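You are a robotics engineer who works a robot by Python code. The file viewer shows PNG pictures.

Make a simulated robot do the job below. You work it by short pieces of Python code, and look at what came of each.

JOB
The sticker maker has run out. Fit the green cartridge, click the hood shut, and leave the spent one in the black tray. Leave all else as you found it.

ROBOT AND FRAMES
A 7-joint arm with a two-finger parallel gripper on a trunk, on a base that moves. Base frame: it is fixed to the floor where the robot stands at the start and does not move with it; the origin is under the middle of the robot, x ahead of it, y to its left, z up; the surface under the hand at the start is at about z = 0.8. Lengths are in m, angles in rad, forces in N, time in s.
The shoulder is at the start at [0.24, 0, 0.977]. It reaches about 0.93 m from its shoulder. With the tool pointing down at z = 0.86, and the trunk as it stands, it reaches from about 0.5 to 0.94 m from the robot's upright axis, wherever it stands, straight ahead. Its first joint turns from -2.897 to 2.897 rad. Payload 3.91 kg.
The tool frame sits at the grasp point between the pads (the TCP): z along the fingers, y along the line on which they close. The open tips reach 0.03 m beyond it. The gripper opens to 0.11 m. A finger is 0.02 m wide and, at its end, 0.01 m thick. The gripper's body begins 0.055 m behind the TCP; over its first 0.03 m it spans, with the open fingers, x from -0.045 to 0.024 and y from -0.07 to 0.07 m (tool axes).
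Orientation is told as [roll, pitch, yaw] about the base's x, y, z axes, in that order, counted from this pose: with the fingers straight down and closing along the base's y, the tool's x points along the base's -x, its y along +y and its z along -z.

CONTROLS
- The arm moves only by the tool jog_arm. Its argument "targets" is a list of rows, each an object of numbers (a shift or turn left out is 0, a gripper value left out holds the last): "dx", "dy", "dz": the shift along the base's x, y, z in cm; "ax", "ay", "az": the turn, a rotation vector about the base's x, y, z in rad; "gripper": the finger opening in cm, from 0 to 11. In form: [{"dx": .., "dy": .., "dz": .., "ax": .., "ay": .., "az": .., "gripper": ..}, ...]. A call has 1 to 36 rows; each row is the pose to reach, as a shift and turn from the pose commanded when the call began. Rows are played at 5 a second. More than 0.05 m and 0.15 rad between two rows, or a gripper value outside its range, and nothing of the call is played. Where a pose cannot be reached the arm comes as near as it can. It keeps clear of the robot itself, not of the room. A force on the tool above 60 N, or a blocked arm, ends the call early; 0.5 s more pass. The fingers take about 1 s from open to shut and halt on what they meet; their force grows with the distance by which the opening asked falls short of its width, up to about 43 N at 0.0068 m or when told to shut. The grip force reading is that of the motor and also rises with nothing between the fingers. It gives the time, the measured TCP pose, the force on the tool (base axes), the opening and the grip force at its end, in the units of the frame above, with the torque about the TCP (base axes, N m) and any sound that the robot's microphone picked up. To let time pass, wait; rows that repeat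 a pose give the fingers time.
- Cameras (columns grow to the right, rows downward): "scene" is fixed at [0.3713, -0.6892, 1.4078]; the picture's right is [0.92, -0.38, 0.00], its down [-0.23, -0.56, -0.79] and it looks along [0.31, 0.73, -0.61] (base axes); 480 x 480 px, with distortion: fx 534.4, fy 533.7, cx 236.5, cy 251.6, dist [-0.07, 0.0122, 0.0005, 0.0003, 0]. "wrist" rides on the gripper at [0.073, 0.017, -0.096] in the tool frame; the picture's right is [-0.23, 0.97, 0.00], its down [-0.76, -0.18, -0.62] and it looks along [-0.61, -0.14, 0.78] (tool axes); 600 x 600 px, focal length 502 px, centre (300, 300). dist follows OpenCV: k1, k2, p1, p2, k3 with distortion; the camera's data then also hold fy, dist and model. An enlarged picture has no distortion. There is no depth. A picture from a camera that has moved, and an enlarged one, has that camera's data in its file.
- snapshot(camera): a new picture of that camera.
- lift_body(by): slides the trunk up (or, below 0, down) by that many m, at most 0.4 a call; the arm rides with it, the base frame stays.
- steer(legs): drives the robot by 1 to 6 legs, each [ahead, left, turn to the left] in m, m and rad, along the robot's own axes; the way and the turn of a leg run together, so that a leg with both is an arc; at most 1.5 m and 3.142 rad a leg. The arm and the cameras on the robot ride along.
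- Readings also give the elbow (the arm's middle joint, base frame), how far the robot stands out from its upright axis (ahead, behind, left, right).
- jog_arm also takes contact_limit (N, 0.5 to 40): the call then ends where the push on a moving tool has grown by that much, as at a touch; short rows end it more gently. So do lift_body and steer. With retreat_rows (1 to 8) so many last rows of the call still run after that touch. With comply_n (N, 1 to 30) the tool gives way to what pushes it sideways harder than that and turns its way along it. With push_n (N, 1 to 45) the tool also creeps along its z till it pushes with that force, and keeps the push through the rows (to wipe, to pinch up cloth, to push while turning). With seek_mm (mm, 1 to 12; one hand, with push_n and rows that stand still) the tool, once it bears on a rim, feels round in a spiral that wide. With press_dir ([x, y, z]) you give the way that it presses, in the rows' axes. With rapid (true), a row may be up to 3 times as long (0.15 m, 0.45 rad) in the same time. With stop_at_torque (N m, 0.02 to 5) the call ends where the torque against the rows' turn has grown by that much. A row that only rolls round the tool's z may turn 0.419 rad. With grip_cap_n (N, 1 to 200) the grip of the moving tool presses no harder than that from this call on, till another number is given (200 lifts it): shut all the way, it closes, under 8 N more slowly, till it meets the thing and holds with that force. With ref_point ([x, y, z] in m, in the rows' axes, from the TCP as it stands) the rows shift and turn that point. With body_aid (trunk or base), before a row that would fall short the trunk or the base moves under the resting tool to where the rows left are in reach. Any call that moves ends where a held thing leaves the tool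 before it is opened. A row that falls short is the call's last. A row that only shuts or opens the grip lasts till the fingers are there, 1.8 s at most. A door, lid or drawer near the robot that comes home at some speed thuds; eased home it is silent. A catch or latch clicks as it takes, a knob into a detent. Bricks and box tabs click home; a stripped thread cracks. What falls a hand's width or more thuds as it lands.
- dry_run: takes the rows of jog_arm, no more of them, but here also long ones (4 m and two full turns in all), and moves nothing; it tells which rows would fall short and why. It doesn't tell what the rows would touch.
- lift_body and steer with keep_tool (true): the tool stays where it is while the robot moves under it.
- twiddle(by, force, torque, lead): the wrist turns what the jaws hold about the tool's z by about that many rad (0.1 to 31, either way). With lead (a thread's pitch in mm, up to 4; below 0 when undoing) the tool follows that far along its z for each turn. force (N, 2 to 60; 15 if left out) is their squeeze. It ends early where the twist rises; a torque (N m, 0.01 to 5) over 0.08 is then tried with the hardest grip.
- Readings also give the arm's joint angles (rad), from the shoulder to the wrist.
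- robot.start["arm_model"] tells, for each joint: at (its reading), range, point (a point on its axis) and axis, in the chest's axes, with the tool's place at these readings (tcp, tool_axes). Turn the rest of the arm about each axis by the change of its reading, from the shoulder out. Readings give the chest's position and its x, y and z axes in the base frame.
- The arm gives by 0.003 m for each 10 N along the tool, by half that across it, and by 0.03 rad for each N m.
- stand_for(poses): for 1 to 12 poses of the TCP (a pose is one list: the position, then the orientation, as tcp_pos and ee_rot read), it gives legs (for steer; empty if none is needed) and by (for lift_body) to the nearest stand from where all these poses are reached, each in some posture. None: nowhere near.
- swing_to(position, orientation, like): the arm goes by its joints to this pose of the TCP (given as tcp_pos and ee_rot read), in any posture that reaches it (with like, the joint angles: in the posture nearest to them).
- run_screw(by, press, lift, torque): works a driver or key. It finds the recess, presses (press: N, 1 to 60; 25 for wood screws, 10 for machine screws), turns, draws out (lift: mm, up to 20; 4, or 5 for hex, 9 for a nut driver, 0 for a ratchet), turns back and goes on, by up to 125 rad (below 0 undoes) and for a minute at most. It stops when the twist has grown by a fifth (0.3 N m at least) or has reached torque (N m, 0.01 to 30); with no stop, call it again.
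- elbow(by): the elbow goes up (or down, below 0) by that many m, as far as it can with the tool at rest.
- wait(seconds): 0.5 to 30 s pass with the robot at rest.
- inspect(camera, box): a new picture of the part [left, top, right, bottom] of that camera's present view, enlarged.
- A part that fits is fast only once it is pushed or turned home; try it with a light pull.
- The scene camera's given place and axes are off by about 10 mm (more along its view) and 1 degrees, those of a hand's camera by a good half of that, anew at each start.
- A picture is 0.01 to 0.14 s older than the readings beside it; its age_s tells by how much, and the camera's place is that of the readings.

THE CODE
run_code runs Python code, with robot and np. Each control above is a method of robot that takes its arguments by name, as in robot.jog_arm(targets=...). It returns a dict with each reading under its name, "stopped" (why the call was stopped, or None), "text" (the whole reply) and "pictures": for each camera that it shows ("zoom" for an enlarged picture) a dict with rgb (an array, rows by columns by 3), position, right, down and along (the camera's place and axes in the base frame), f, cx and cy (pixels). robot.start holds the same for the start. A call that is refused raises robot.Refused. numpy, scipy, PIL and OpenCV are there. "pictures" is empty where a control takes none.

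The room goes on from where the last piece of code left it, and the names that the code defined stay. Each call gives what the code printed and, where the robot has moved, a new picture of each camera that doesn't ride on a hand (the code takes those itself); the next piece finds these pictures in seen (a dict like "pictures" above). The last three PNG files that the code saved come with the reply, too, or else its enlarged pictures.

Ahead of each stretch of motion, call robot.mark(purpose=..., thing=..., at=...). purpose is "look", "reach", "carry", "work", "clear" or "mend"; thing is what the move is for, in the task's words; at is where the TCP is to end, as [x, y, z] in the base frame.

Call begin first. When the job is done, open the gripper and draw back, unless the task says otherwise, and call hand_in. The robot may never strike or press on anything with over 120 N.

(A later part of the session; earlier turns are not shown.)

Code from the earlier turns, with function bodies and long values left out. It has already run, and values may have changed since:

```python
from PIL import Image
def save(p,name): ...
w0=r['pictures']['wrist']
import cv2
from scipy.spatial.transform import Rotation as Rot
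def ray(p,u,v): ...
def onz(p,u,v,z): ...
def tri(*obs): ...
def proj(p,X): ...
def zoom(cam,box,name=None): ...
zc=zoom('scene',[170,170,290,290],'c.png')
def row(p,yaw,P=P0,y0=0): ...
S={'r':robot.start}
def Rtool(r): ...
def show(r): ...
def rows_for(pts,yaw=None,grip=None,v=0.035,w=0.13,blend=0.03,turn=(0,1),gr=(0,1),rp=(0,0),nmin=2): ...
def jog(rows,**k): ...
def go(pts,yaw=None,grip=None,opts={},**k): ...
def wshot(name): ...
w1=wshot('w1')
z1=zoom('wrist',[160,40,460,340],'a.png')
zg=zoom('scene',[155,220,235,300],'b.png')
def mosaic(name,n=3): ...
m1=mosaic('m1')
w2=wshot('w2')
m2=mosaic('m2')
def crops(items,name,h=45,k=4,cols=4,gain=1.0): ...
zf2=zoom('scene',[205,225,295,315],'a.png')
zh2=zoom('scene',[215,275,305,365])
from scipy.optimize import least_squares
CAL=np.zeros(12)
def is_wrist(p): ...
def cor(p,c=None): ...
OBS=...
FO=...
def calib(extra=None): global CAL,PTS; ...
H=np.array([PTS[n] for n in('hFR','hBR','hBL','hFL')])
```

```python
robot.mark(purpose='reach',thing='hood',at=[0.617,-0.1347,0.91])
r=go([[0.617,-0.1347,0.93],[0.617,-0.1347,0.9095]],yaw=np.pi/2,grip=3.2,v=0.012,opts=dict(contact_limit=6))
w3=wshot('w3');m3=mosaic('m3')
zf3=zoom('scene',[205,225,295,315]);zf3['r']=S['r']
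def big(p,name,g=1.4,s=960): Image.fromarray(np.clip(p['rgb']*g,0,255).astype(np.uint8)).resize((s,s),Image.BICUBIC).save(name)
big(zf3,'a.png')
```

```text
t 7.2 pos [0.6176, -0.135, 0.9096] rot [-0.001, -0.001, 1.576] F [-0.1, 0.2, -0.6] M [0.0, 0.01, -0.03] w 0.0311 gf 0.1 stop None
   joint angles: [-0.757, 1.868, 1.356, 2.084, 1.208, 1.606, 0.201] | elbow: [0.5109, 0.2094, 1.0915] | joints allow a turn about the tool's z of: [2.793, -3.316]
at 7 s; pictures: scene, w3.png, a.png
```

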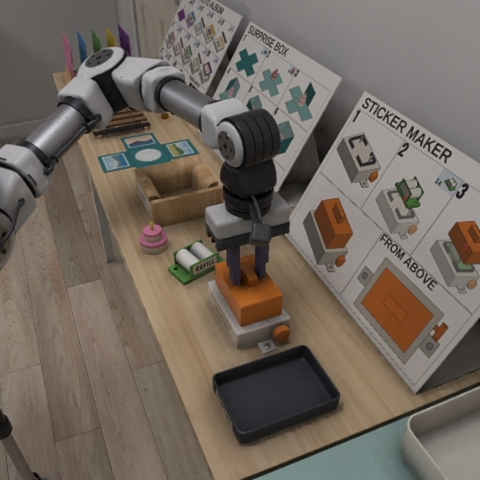

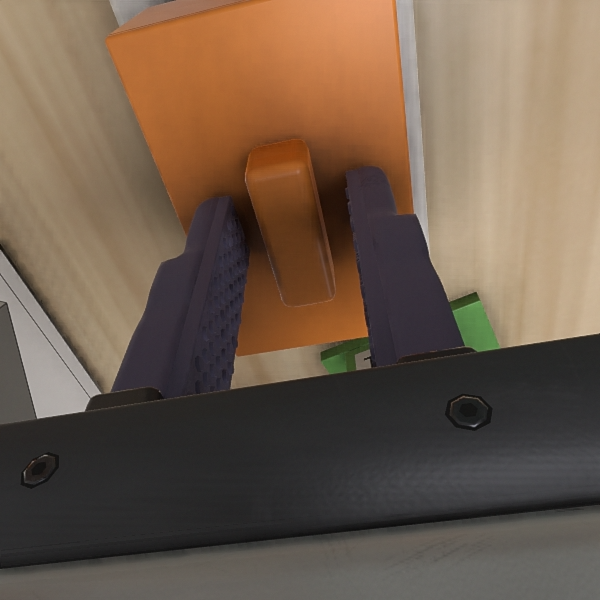

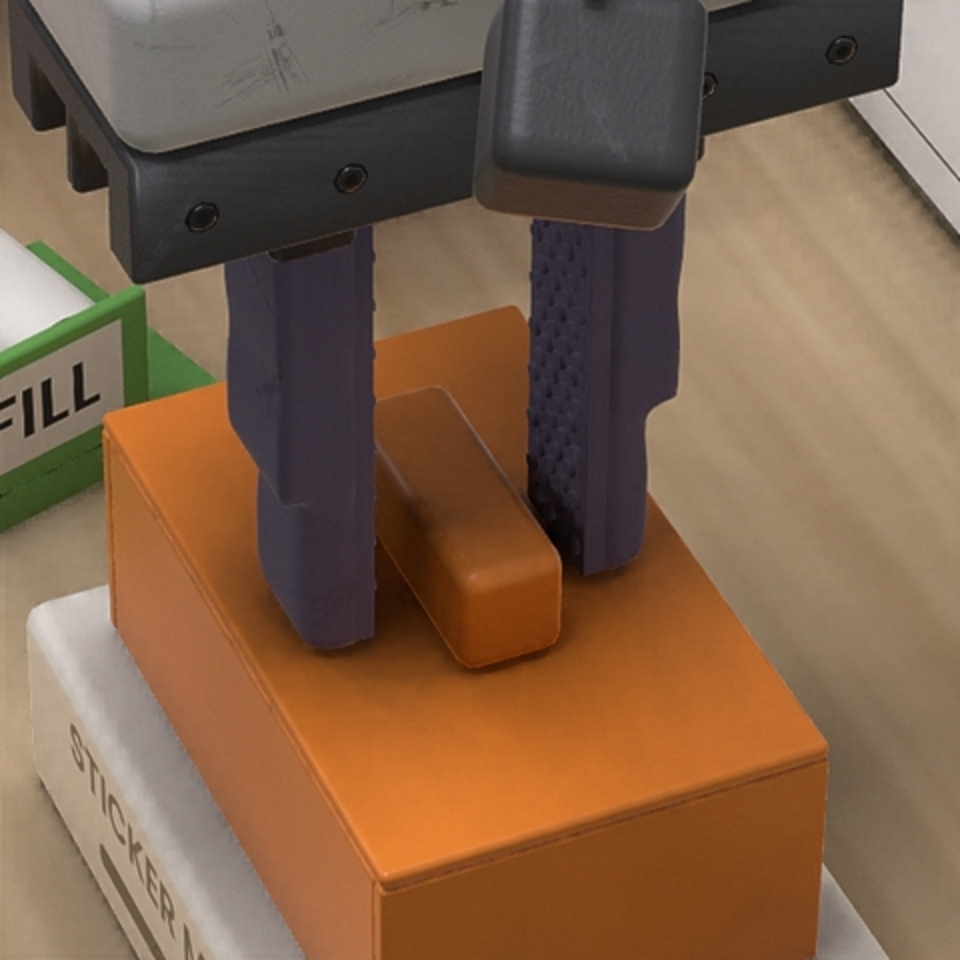

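```python
OBS['hBR'].append((w3,105.5,39));OBS['gc2'].append((w3,477,291));OBS['gc3'].append((w3,320.3,352))
FO+=[(zf3,292,287.5,1,-1),(zf3,187,318.5,1,1),(w3,230.5,195.5,1,-1),(w3,345.5,171.5,1,1)]
calib()
H=np.array([PTS[n] for n in('hFR','hBR','hBL','hFL')]);print(H.mean(0),np.arctan2(*((H[3]-H[0]+H[2]-H[1])[[0,1]]*[-1,1])))
r=jog([dict(gripper=0)])
hood_grasp=r
w4=wshot('w4');m4=mosaic('m4')
```

```text
cal [-0.0046 -0.0025 -0.0025 -0.0077  0.0032 -0.014   0.0037 -0.0092  0.0151
 -0.0135  0.0224  0.0025] 
sd [0.0006 0.0006 0.0013 0.0034 0.0024 0.0035 0.0042 0.0029 0.0045 0.0043
 0.0045 0.0043 0.0002 0.0002 0.001 ] finger [0.0094 0.0007 0.0302] rms 0.7334071030118368 max 4.704408956680513
screw [ 0.6169 -0.2116  0.8052] [0.0007 0.0006 0.002 ]
tabA [ 0.6289 -0.1997  0.8024] [0.0008 0.0007 0.0019]
tabB [ 0.6054 -0.1998  0.8023] [0.0007 0.0007 0.0019]
tabC [ 0.6286 -0.2217  0.8021] [0.0008 0.0007 0.0019]
hFR [ 0.5838 -0.1881  0.8775] [0.0004 0.0005 0.0014]
hBR [ 0.6512 -0.1879  0.8774] [0.0006 0.0005 0.0014]
hBL [ 0.6508 -0.0811  0.8774] [0.0006 0.001  0.0014]
hFL [ 0.5837 -0.0806  0.8774] [0.0005 0.0009 0.0014]
hFRb [ 0.5837 -0.1882  0.8364] [0.0004 0.0006 0.0017]
hBRb [ 0.6511 -0.188   0.8357] [0.0006 0.0006 0.0016]
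ghole [0.5422 0.013  0.808 ] [0.0007 0.0024 0.0028]
gc1 [0.5295 0.0207 0.8088] [0.0008 0.0025 0.0029]
gc2 [ 0.5443 -0.0293  0.8021] [0.0006 0.0018 0.0024]
gc3 [ 0.6311 -0.004   0.8021] [0.0007 0.002  0.0025]
gtop [ 0.6172 -0.0035  0.8347] [0.0007 0.0027 0.0029]
gc4 [0.6161 0.0432 0.8109] [0.0008 0.0036 0.0036]
glab [ 0.6119 -0.0103  0.8347] [0.0007 0.0026 0.0029]
glab2 [ 0.5645 -0.0226  0.8335] [0.0006 0.0022 0.0026]
pink [0.6498 0.0343 0.8022] [0.0009 0.0024 0.0025]
[ 0.6174 -0.1345  0.8774] 0.0020516893113623987
t 7.8 pos [0.6177, -0.135, 0.9095] rot [-0.001, -0.001, 1.576] F [0.1, -0.3, -0.4] M [0.0, -0.02, 0.0] w 0.0148 gf 42.6 stop None
   mean force: [0.17, -0.32, 0.05] | joint angles: [-0.757, 1.868, 1.358, 2.084, 1.208, 1.606, 0.201] | elbow: [0.5109, 0.2094, 1.0915] | joints allow a turn about the tool's z of: [2.793, -3.316]
at 8 s; pictures: scene, w4.png
```

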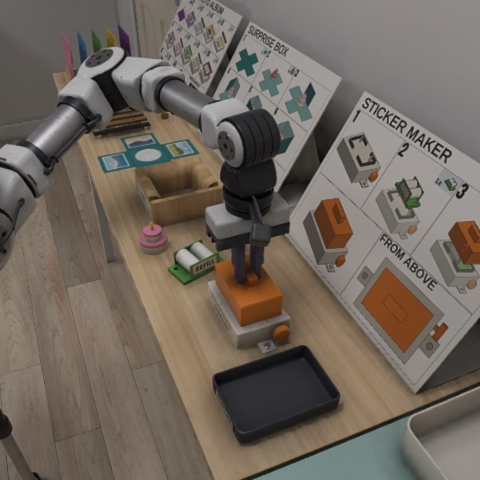

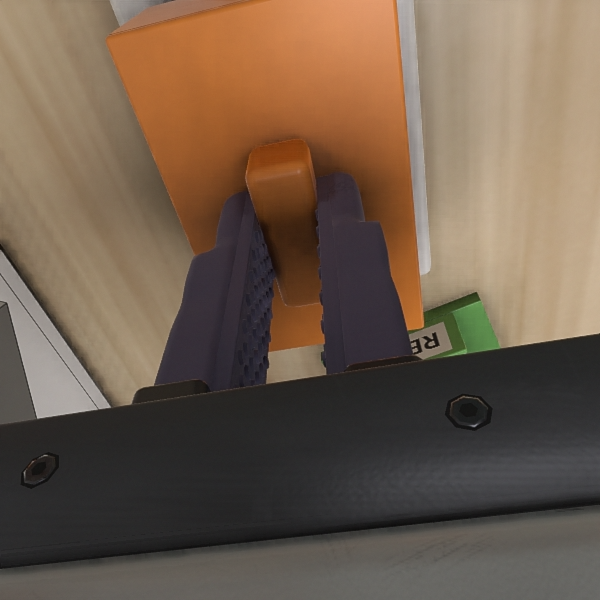

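```python
robot.mark(purpose='work',thing='hood',at=[0.6177,-0.135,0.9645])
r=jog([dict(dz=z) for z in (0.2,0.5,0.9,1.4,2,3,4,5,5.5)],contact_limit=32)
w5=wshot('w5');m5=mosaic('m5')
zf5=zoom('scene',[190,235,310,355]);zf5['r']=S['r'];big(zf5,'a.png')
```

```text
t 10.6 pos [0.6167, -0.1338, 0.9647] rot [-0.001, 0.0, 1.576] F [-0.2, 0.1, -1.1] M [0.02, 0.01, -0.02] w 0.0148 gf 43.1 stop None
   joint angles: [-0.759, 1.929, 1.255, 2.012, 1.11, 1.684, 0.227] | elbow: [0.5032, 0.206, 1.1159] | joints allow a turn about the tool's z of: [2.793, -3.316] | heard: pop
at 11 s; pictures: scene, w5.png, a.png
```

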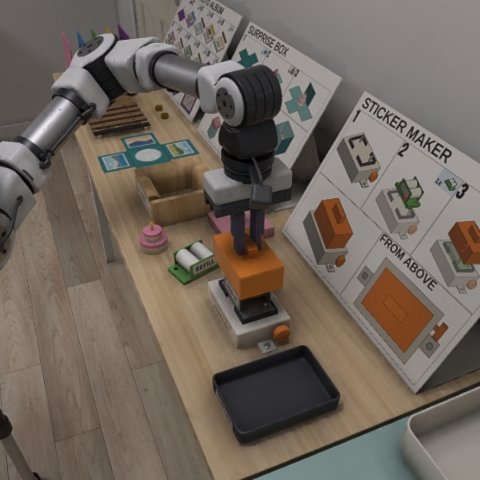

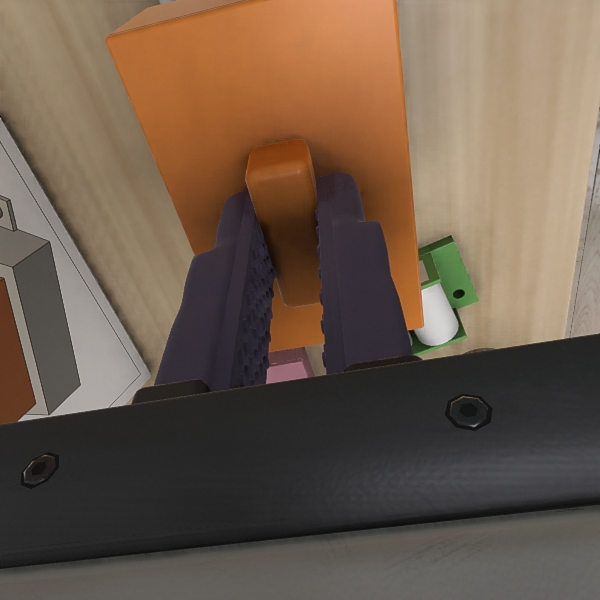

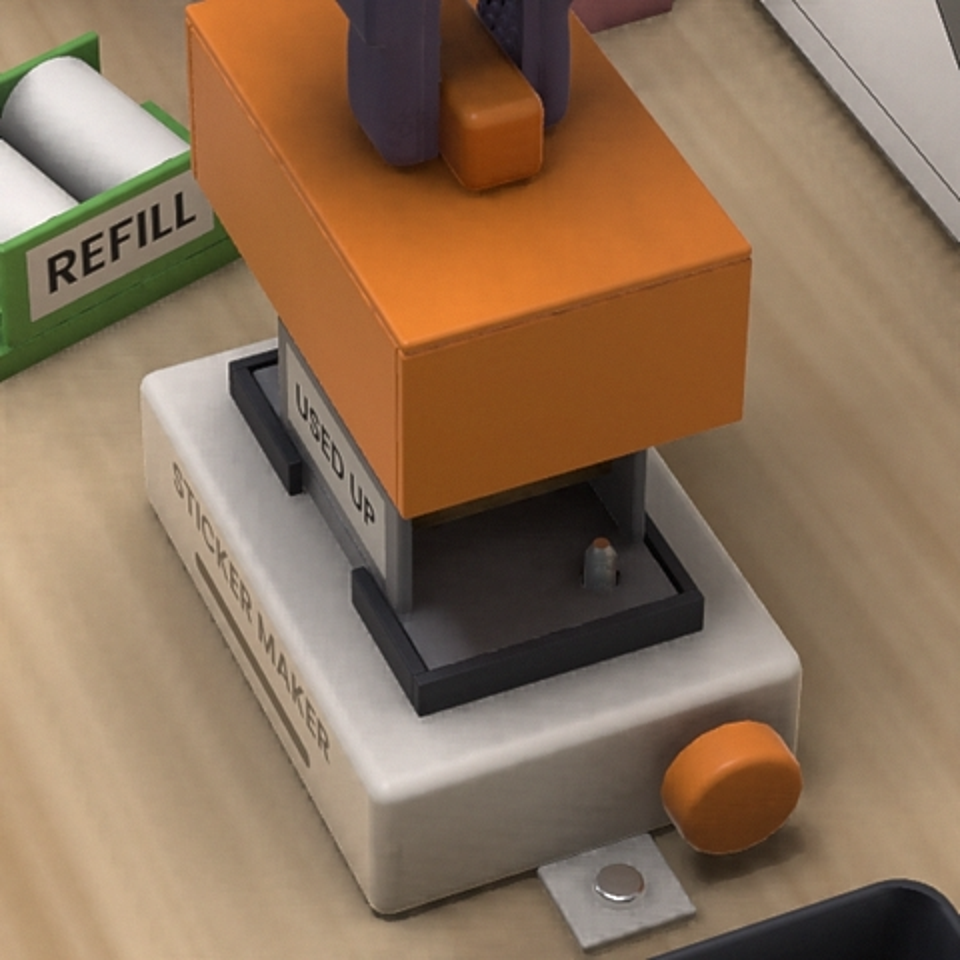

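```python
print('edge',onz(cor(w5),569,338,0.8),onz(cor(w5),598,95,0.8),'front',onz(cor(zf5),185,457,0.8))
robot.mark(purpose='carry',thing='hood',at=[0.52,-0.138,0.8735])
r=go([[0.52,-0.138,0.967],[0.52,-0.138,0.885]],v=0.025,blend=0.025)
r=jog([dict(dz=-z) for z in np.arange(0.3,1.81,0.15)],contact_limit=3)
w6=wshot('w6');m6=mosaic('m6')
```

```text
edge [0.4624 0.0773 0.8   ] [ 0.4677 -0.0956  0.8   ] front [ 0.5722 -0.1958  0.8   ]
t 12.7 pos [0.5203, -0.1399, 0.8841] rot [-0.001, -0.001, 1.576] F [-1.2, 0.5, -0.6] M [0.01, 0.01, 0.01] w 0.0148 gf 43.0 stop None
   joint angles: [-0.81, 1.89, 1.319, 2.381, 1.171, 1.508, -0.031] | elbow: [0.4983, 0.2239, 1.0986] | joints allow a turn about the tool's z of: [3.142, -2.967]
t 15.1 pos [0.5227, -0.1381, 0.8726] rot [-0.001, -0.001, 1.576] F [-0.4, 0.4, -0.3] M [0.03, 0.0, -0.01] w 0.0148 gf 43.2 stop stopped in row 10: the force on the tool changed by as much as was asked; the commanded pose now lies on the row's line, as far along as the tool got
   joint angles: [-0.808, 1.88, 1.351, 2.393, 1.201, 1.491, -0.038] | elbow: [0.4993, 0.2245, 1.0934] | joints allow a turn about the tool's z of: [3.142, -2.967] | stopped in row 10: the force on the tool changed by as much as was asked; the commanded pose now lies on the row's line, as far along as the tool got
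at 15 s; pictures: scene, w6.png
```

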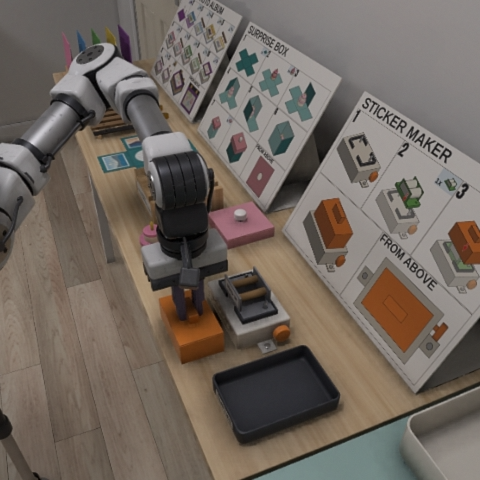

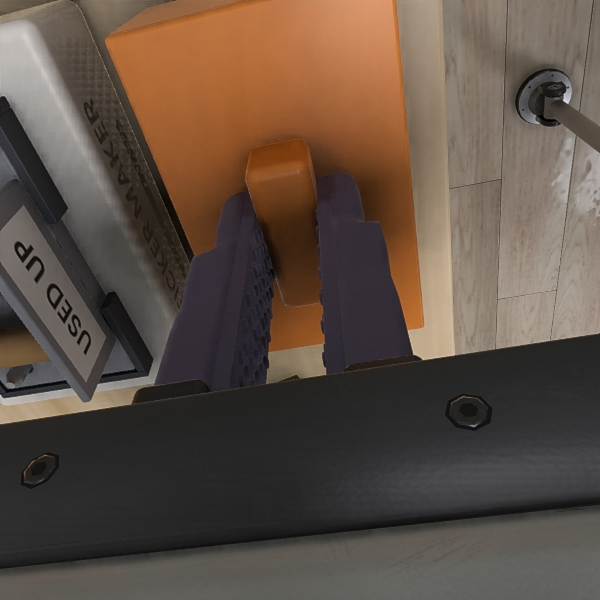

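```python
hood_set=S['r']
zs6=zoom('scene',[205,255,295,345]);big(zs6,'a.png',1.6)
robot.mark(purpose='clear',thing='hood',at=[0.5227,-0.138,0.925])
r=jog([dict(gripper=3.2)])
robot.mark(purpose='reach',thing='spent cartridge',at=[0.6175,-0.1345,0.878])
r=go([[0.5227,-0.138,0.93],[0.6175,-0.1345,0.93],[0.6175,-0.1345,0.918]],grip=7.2,v=0.025,blend=0.025,gr=(0.1,0.8))
w7=wshot('w7');m7=mosaic('m7')
def mview(m,name,g=1.3,x0=300): Image.fromarray(np.clip(m['rgb'][:1200,x0:x0+1200]*g,0,255).astype(np.uint8)).save(name)
mview(m7,'b.png')
```

```text
t 15.9 pos [0.5227, -0.1381, 0.8726] rot [-0.001, -0.001, 1.576] F [0.2, 0.1, 0.2] M [-0.01, -0.01, -0.02] w 0.0316 gf 0.1 stop None
   mean force: [0.01, 0.11, 0.21] | joint angles: [-0.808, 1.88, 1.351, 2.393, 1.201, 1.491, -0.038] | elbow: [0.4993, 0.2245, 1.0934] | joints allow a turn about the tool's z of: [3.142, -2.967]
t 17.9 pos [0.6156, -0.1336, 0.9177] rot [0.0, 0.001, 1.574] F [-0.2, 0.1, -0.6] M [-0.01, 0.03, 0.02] w 0.0718 gf 0.0 stop None
   joint angles: [-0.764, 1.887, 1.342, 2.08, 1.183, 1.606, 0.208] | elbow: [0.5079, 0.211, 1.0949] | joints allow a turn about the tool's z of: [2.793, -3.316]
at 18 s; pictures: scene, a.png, w7.png, b.png
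```

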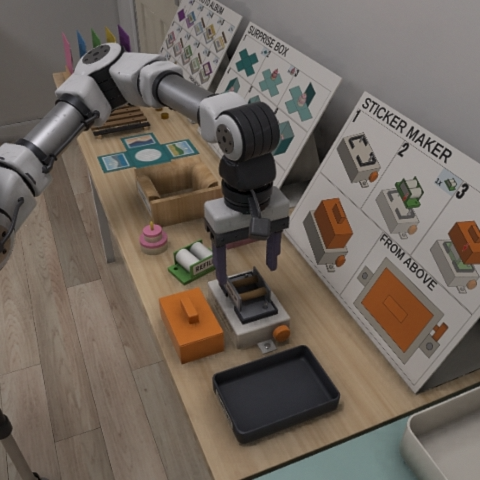

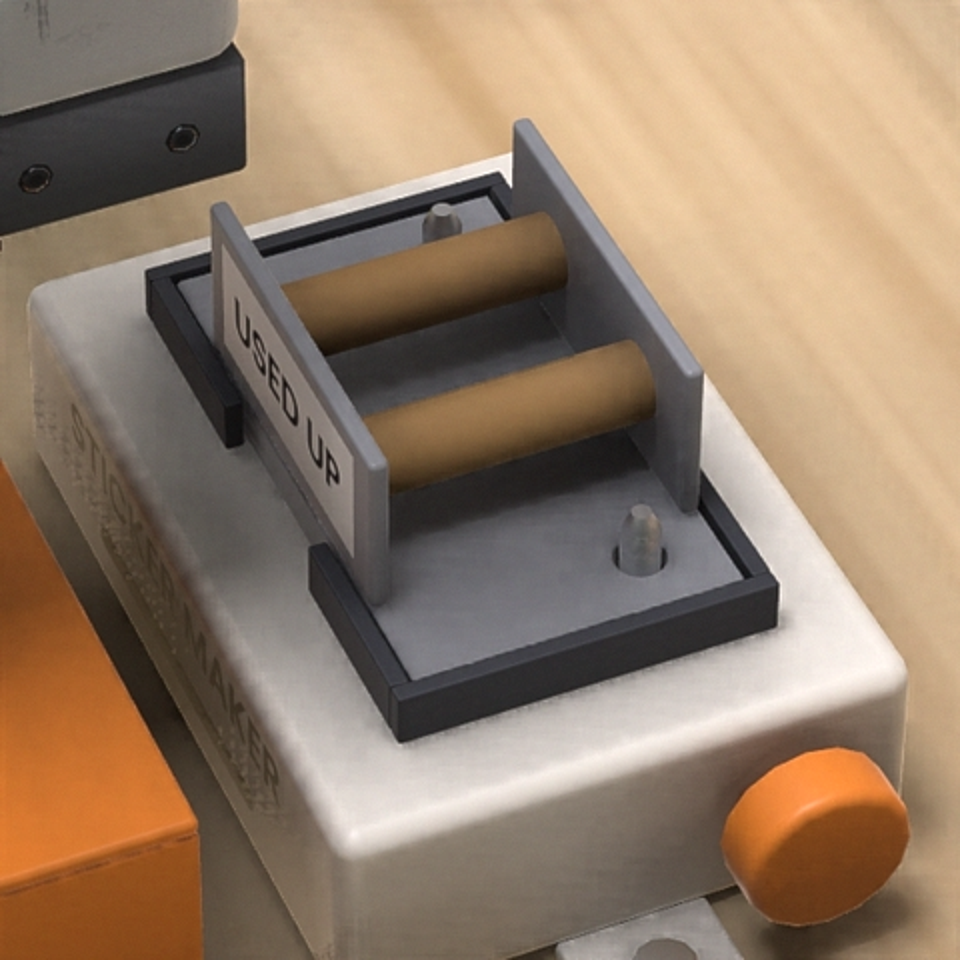

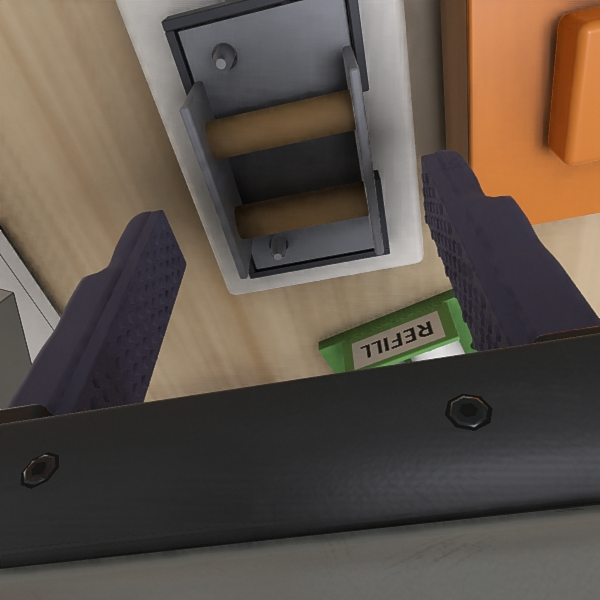

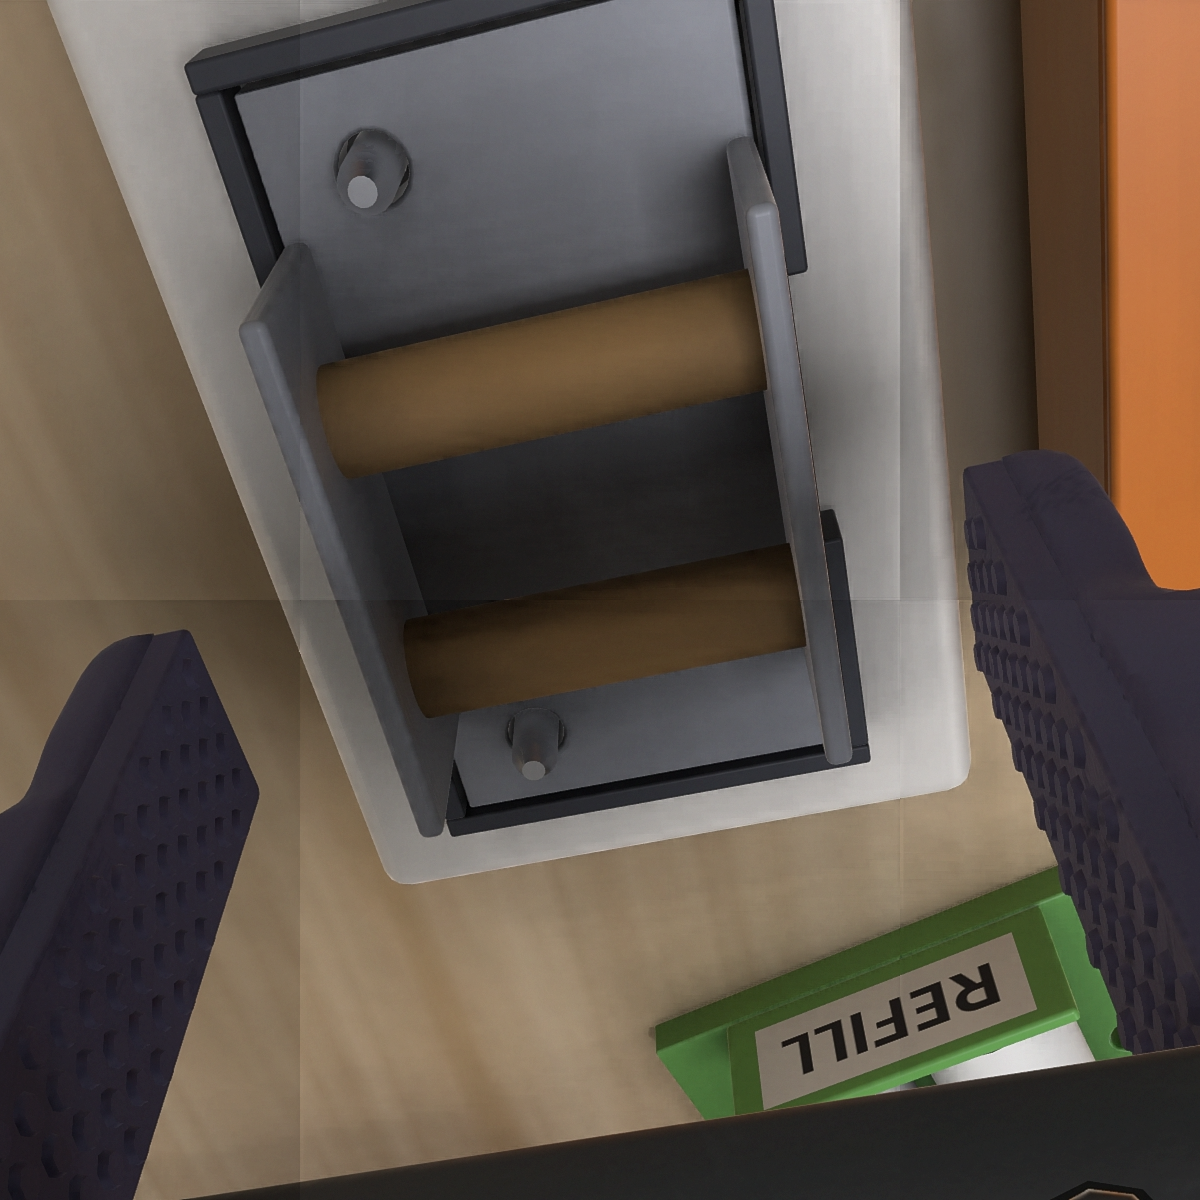

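```python
OBS['pinR']=[(m7,662.5,192),(zs6,321,255.5)]
OBS['pinL']=[(m7,834,770),(zs6,220.5,104.5)]
OBS['frBR']=[(m7,485,67),(zs6,389.5,291.5)]
OBS['frBL']=[(m7,751,837),(zs6,250,85)]
OBS['frFL']=[(m7,1171,761),(zs6,72,135)]
OBS['plFR']=[(m7,1063,211),(zs6,188,232)]
OBS['plBR']=[(m7,554,331),(zs6,346.5,185)]
OBS['plBL']=[(m7,730,830),(zs6,261.5,61.5)]
OBS['plFL']=[(m7,1139,758),(zs6,110,103.5)]
OBS['cBR']=[(m7,535,96),(zs6,373,290)]
OBS['cBL']=[(m7,770,808),(zs6,243.5,97.5)]
OBS['gc3'].append((m7,956,1025))
OBS['gtop']=OBS['gtop'][:2]
calib()
print(np.mean([PTS[n] for n in('plFR','plBR','plBL','plFL')],0),(PTS['pinR']+PTS['pinL'])/2,(PTS['frBR']+PTS['frFL'])/2)
```

```text
cal [-0.0046 -0.0018 -0.0033 -0.0055  0.0052 -0.0108 -0.0005 -0.0102  0.0158
 -0.0135  0.0191 -0.0009] 
sd [0.0006 0.0005 0.0013 0.0033 0.0023 0.0033 0.0038 0.0029 0.0046 0.0043
 0.0043 0.004  0.0002 0.0002 0.001 ] finger [0.0095 0.0009 0.0303] rms 0.6873765391469683 max 4.067309852680403
screw [ 0.617  -0.2121  0.8049] [0.0007 0.0006 0.002 ]
tabA [ 0.6291 -0.2002  0.8021] [0.0008 0.0007 0.0019]
tabB [ 0.6055 -0.2002  0.8021] [0.0007 0.0007 0.0019]
tabC [ 0.6288 -0.2222  0.8019] [0.0008 0.0007 0.002 ]
hFR [ 0.5837 -0.1883  0.8773] [0.0004 0.0005 0.0014]
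hBR [ 0.6513 -0.1883  0.8772] [0.0006 0.0005 0.0014]
hBL [ 0.6512 -0.0811  0.8773] [0.0006 0.001  0.0014]
hFL [ 0.584  -0.0806  0.8773] [0.0005 0.0009 0.0014]
hFRb [ 0.5837 -0.1884  0.8361] [0.0004 0.0005 0.0017]
hBRb [ 0.6513 -0.1884  0.8356] [0.0006 0.0006 0.0016]
ghole [0.5428 0.0129 0.808 ] [0.0006 0.0024 0.0028]
gc1 [0.5301 0.0208 0.8086] [0.0007 0.0024 0.0029]
gc2 [ 0.5447 -0.0298  0.8025] [0.0005 0.0017 0.0024]
gc3 [ 0.6317 -0.0048  0.8025] [0.0006 0.002  0.0024]
gtop [ 0.6168 -0.0155  0.8467] [0.0016 0.0171 0.0177]
gc4 [0.6166 0.0419 0.8121] [0.0008 0.0035 0.0035]
glab [ 0.6123 -0.011   0.8354] [0.0007 0.0026 0.003 ]
glab2 [ 0.565  -0.0228  0.8335] [0.0006 0.0022 0.0026]
pink [0.6506 0.0336 0.8026] [0.0009 0.0023 0.0025]
pinR [ 0.6318 -0.1709  0.8527] [0.0006 0.0007 0.0017]
pinL [ 0.6313 -0.0998  0.8534] [0.0008 0.0017 0.0025]
frBR [ 0.6474 -0.1845  0.8444] [0.0007 0.0007 0.0017]
frBL [ 0.647  -0.0866  0.8455] [0.001  0.0021 0.0028]
frFL [ 0.5879 -0.0856  0.8446] [0.0005 0.0016 0.0023]
plFR [ 0.5932 -0.1651  0.8714] [0.0006 0.0007 0.0016]
plBR [ 0.6421 -0.1651  0.8715] [0.0007 0.0008 0.0017]
plBL [ 0.642  -0.1058  0.8717] [0.001  0.002  0.0026]
plFL [ 0.5935 -0.1047  0.8707] [0.0005 0.0014 0.002 ]
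cBR [ 0.6438 -0.1807  0.843 ] [0.0007 0.0007 0.0017]
cBL [ 0.6433 -0.0899  0.8443] [0.0009 0.002  0.0027]
[ 0.6177 -0.1352  0.8713] [ 0.6316 -0.1354  0.8531] [ 0.6176 -0.1351  0.8445]
at 18 s; pictures: none, as the robot has not moved
```

```python
robot.mark(purpose='reach',thing='spent cartridge',at=[0.6176,-0.1352,0.879])
r=go([[0.6168,-0.1347,0.879]],v=0.012,opts=dict(contact_limit=6))
w8=wshot('w8');m8=mosaic('m8')
if r['stopped'] is None and abs(r['tcp_pos'][0]-0.6176)<0.0013:
    r=jog([dict(gripper=0)],grip_cap_n=30)
    spent_grasp=r
    w9=wshot('w9');m9=mosaic('m9');mview(m9,'b.png')
```

```text
t 19.9 pos [0.6167, -0.1355, 0.8803] rot [0.0, 0.001, 1.574] F [-1.1, -0.8, 0.0] M [-0.03, 0.0, 0.0] w 0.0718 gf 0.1 stop None
   joint angles: [-0.757, 1.847, 1.419, 2.117, 1.258, 1.552, 0.19] | elbow: [0.5166, 0.2108, 1.0759] | joints allow a turn about the tool's z of: [2.793, -3.316]
t 21.1 pos [0.6172, -0.1364, 0.8798] rot [0.0, 0.001, 1.574] F [0.3, 0.1, -0.6] M [-0.03, 0.0, -0.01] w 0.0508 gf 27.5 stop None
   mean force: [0.06, 0.44, 0.01] | joint angles: [-0.756, 1.847, 1.421, 2.115, 1.258, 1.552, 0.19] | elbow: [0.5152, 0.2107, 1.0792] | joints allow a turn about the tool's z of: [2.793, -3.316]
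at 21 s; pictures: scene, w8.png, w9.png, b.png
```

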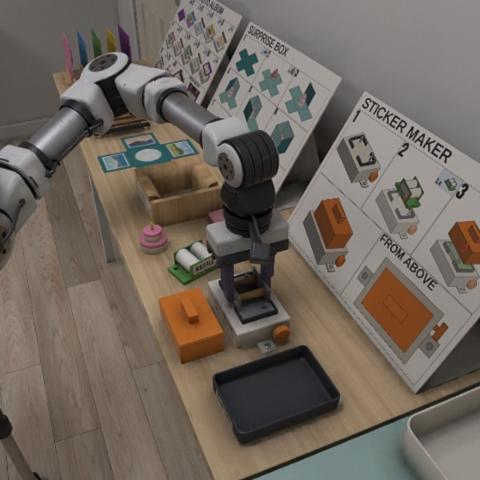

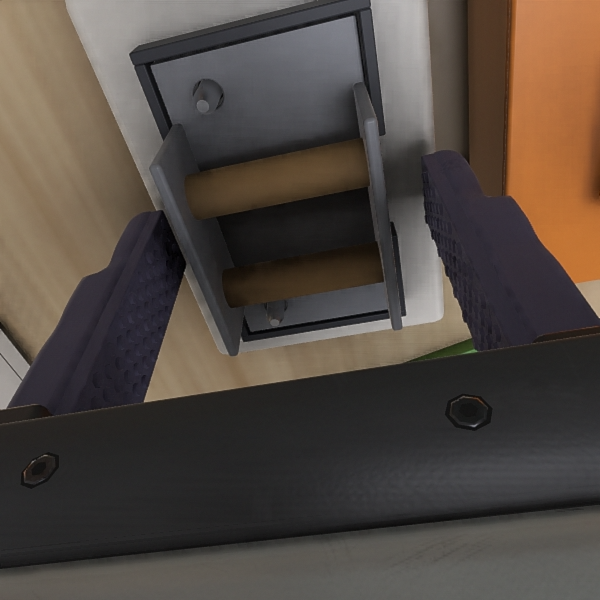

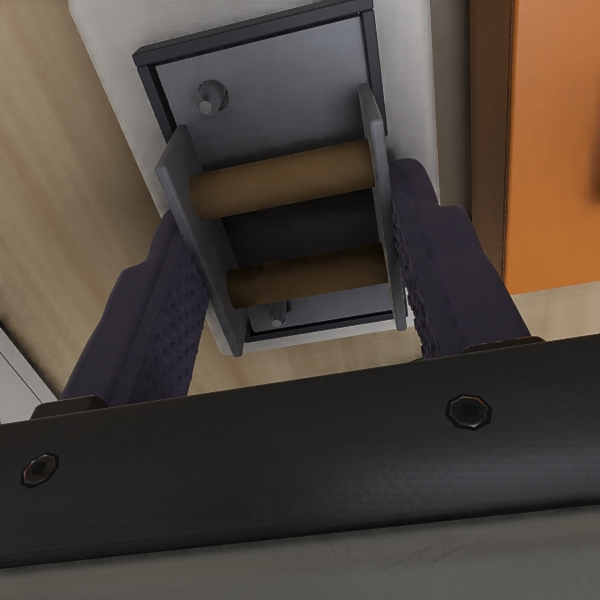

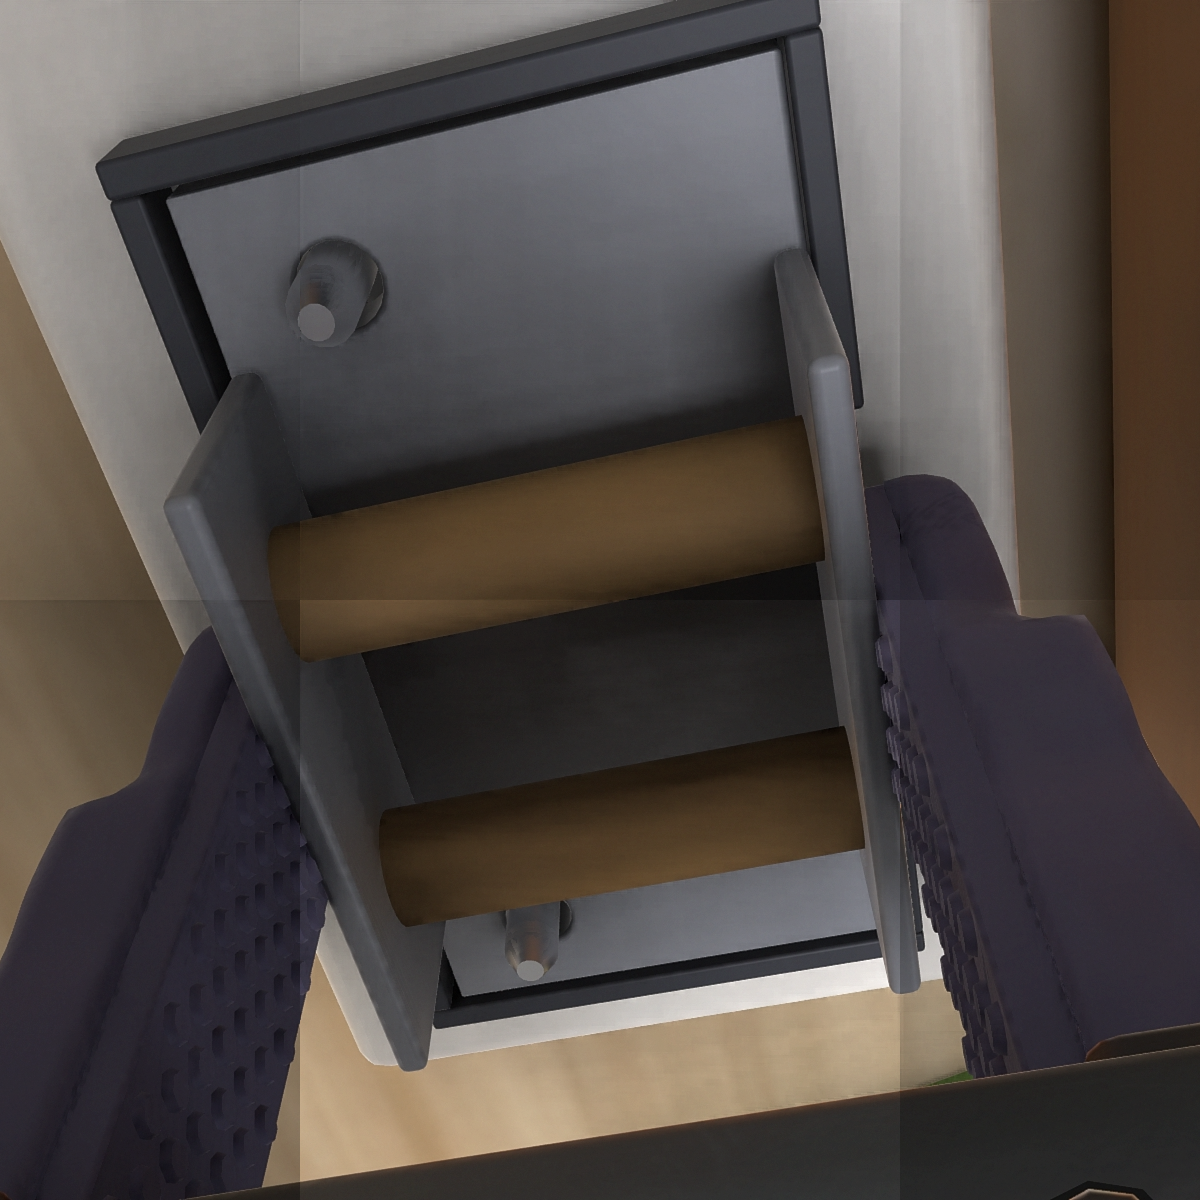

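```python
robot.mark(purpose='carry',thing='spent cartridge',at=[0.588,-0.295,0.847])
r=jog([dict(dz=z) for z in (0.2,0.5,1.0,1.5,2,2.5,3)],contact_limit=25)
w10=wshot('w10');m10=mosaic('m10')
zt=zoom('scene',[205,325,345,465]);big(zt,'a.png',1.8)
Image.fromarray(np.clip(w0['rgb'][140:400,240:500]*1.8,0,255).astype(np.uint8)).resize((1040,1040),Image.BICUBIC).save('b.png')
```

```text
t 22.9 pos [0.6157, -0.1359, 0.9081] rot [0.0, 0.001, 1.574] F [0.0, -0.3, 0.0] M [-0.01, 0.0, 0.01] w 0.0508 gf 26.9 stop None
   joint angles: [-0.761, 1.878, 1.361, 2.089, 1.201, 1.592, 0.202] | elbow: [0.5085, 0.2114, 1.0922] | joints allow a turn about the tool's z of: [2.793, -3.316]
at 23 s; pictures: scene, w10.png, a.png, b.png
```

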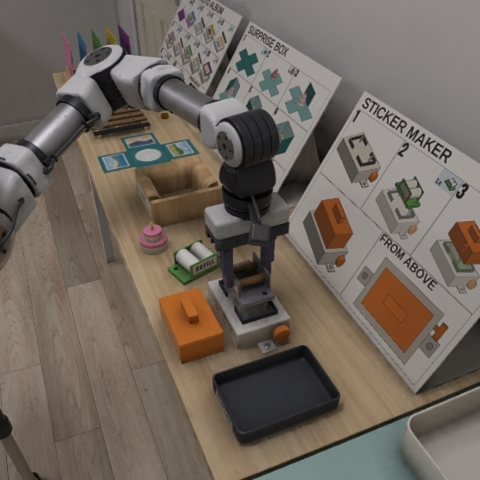

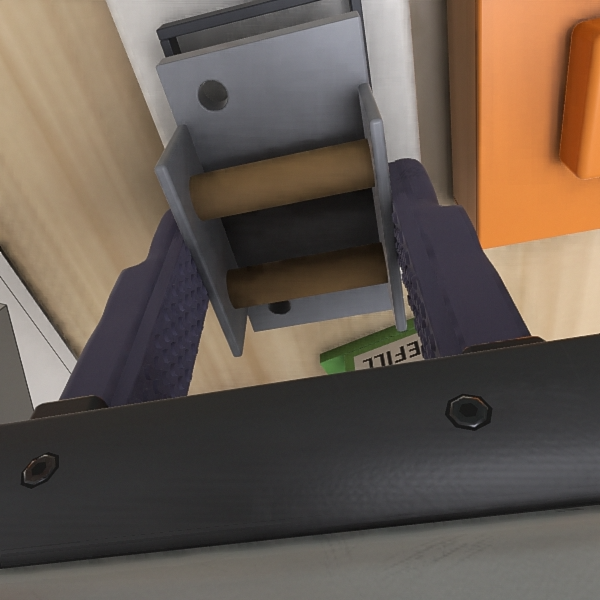

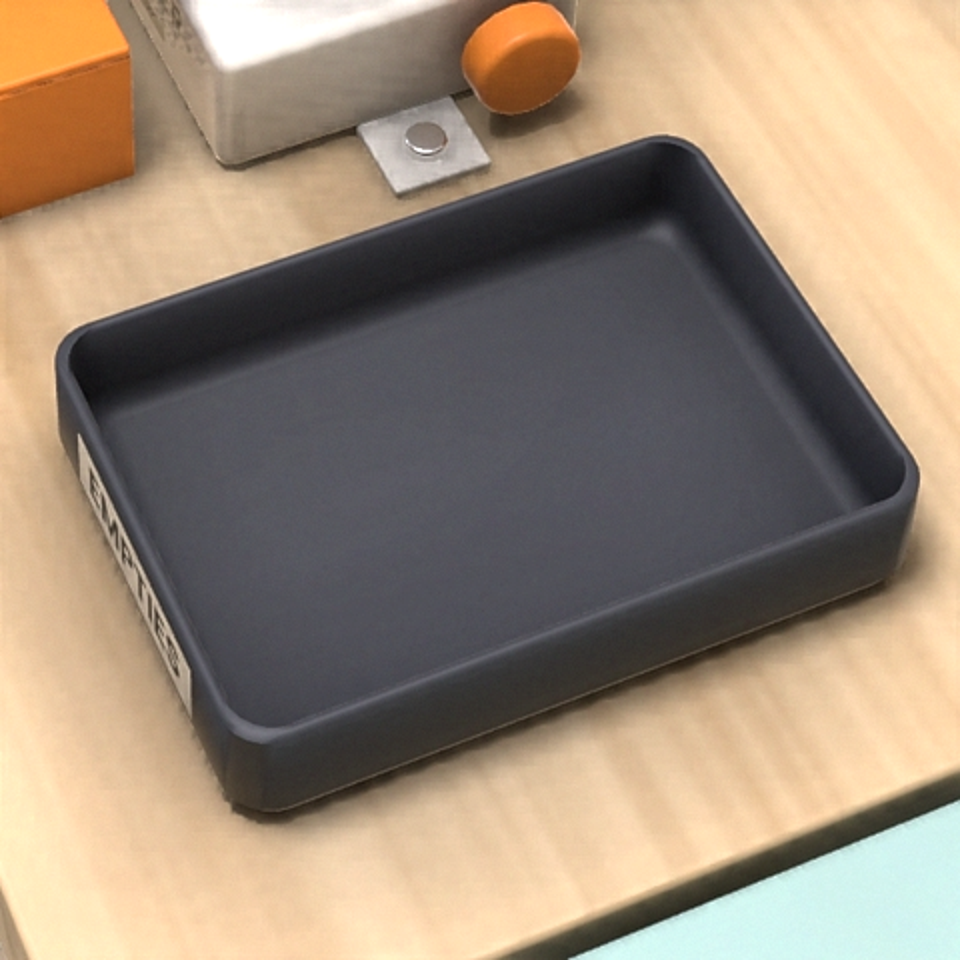

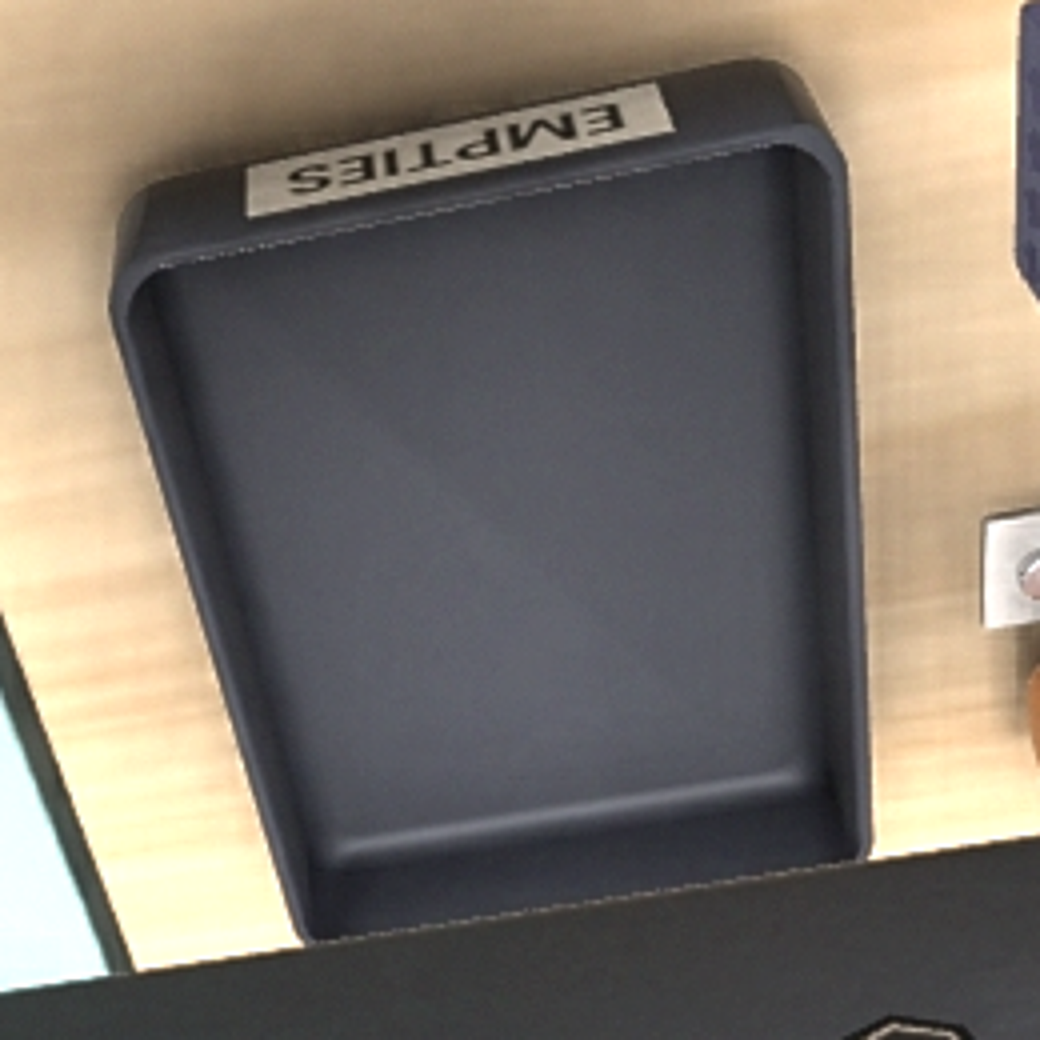

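```python
cz=cor(zt);cw=cor(w0)
print('label top',tri((cz,40,216),(cw,240+677/4,140+130/4)),tri((cz,95,339),(cw,240+247/4,140+218/4)))
for z in (0.822,0.826):
    print(z,'scene',[onz(cz,u/2,v/2,z) for u,v in[(120,326),(640,148),(720,178),(890,435),(850,514),(310,718),(200,665),(82,390)]])
    print(z,'wrist',[onz(cw,240+u/4,140+v/4,z) for u,v in[(834,220),(857,820),(300,890),(135,340),(200,257),(740,151)]])
d=PTS['gc3']-PTS['gc2'];print('green',np.arctan2(d[1],d[0]),(PTS['gc3']+PTS['gc1'])/2)
rows=rows_for([[0.612,-0.16,0.918],[0.59,-0.298,0.915],[0.59,-0.298,0.885]],yaw=np.pi,turn=(0.1,0.85),v=0.03)
print(len(rows),robot.dry_run(targets=rows)['text'])
```

```text
label top (array([ 0.5117, -0.2704,  0.8245]), [0.0002, 0.0002]) (array([ 0.5114, -0.3307,  0.8238]), [0.0004, 0.0004])
0.822 scene [array([ 0.5298, -0.2467,  0.822 ]), array([ 0.6523, -0.2465,  0.822 ]), array([ 0.6642, -0.2609,  0.822 ]), array([ 0.6629, -0.3338,  0.822 ]), array([ 0.6458, -0.3471,  0.822 ]), array([ 0.529 , -0.3467,  0.822 ]), array([ 0.5143, -0.328 ,  0.822 ]), array([ 0.5166, -0.2589,  0.822 ])]
0.822 wrist [array([ 0.5312, -0.2495,  0.822 ]), array([ 0.6507, -0.25  ,  0.822 ]), array([ 0.646 , -0.3502,  0.822 ]), array([ 0.5283, -0.3512,  0.822 ]), array([ 0.5172, -0.3387,  0.822 ]), array([ 0.5178, -0.2619,  0.822 ])]
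0.826 scene [array([ 0.5287, -0.2497,  0.826 ]), array([ 0.6504, -0.2495,  0.826 ]), array([ 0.6622, -0.2638,  0.826 ]), array([ 0.661 , -0.3362,  0.826 ]), array([ 0.644 , -0.3494,  0.826 ]), array([ 0.528, -0.349,  0.826]), array([ 0.5134, -0.3304,  0.826 ]), array([ 0.5157, -0.2618,  0.826 ])]
0.826 wrist [array([ 0.529 , -0.2504,  0.826 ]), array([ 0.6466, -0.2509,  0.826 ]), array([ 0.642 , -0.3495,  0.826 ]), array([ 0.5261, -0.3504,  0.826 ]), array([ 0.5152, -0.3382,  0.826 ]), array([ 0.5157, -0.2625,  0.826 ])]
green 0.27923847005310637 [0.5809 0.008  0.8055]
21 every row is in reach
at 23 s; pictures: scene
```

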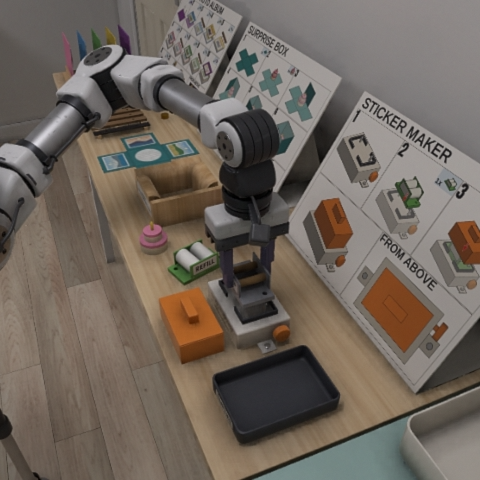

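```python
robot.mark(purpose='carry',thing='spent cartridge',at=[0.587,-0.30,0.846])
r=go([[0.612,-0.16,0.918],[0.587,-0.30,0.915],[0.587,-0.30,0.857]],yaw=np.pi,turn=(0.08,0.8),v=0.03,w=0.145)
r=jog([dict(dz=-z) for z in np.arange(0.3,1.81,0.2)],contact_limit=3)
w11=wshot('w11')
zt2=zoom('scene',[205,325,345,465]);big(zt2,'a.png',1.6)
```

```text
t 27.1 pos [0.5883, -0.3, 0.8576] rot [-0.001, 0.001, 3.14] F [-0.8, 0.7, 0.4] M [0.0, 0.02, 0.01] w 0.0508 gf 27.1 stop None
   joint angles: [-0.279, 1.854, 1.538, 1.934, 1.297, 1.501, -1.649] | elbow: [0.5831, 0.061, 1.079] | joints allow a turn about the tool's z of: [4.712, -1.396]
t 29.0 pos [0.5885, -0.3005, 0.8477] rot [-0.001, 0.001, 3.14] F [0.1, 0.7, 0.4] M [-0.04, 0.0, 0.0] w 0.0508 gf 27.0 stop stopped in row 7: the force on the tool changed by as much as was asked; the commanded pose now lies on the row's line, as far along as the tool got
   joint angles: [-0.278, 1.841, 1.557, 1.937, 1.314, 1.487, -1.651] | elbow: [0.5803, 0.0596, 1.0733] | joints allow a turn about the tool's z of: [4.712, -1.396] | stopped in row 7: the force on the tool changed by as much as was asked; the commanded pose now lies on the row's line, as far along as the tool got
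at 29 s; pictures: scene, w11.png, a.png
```

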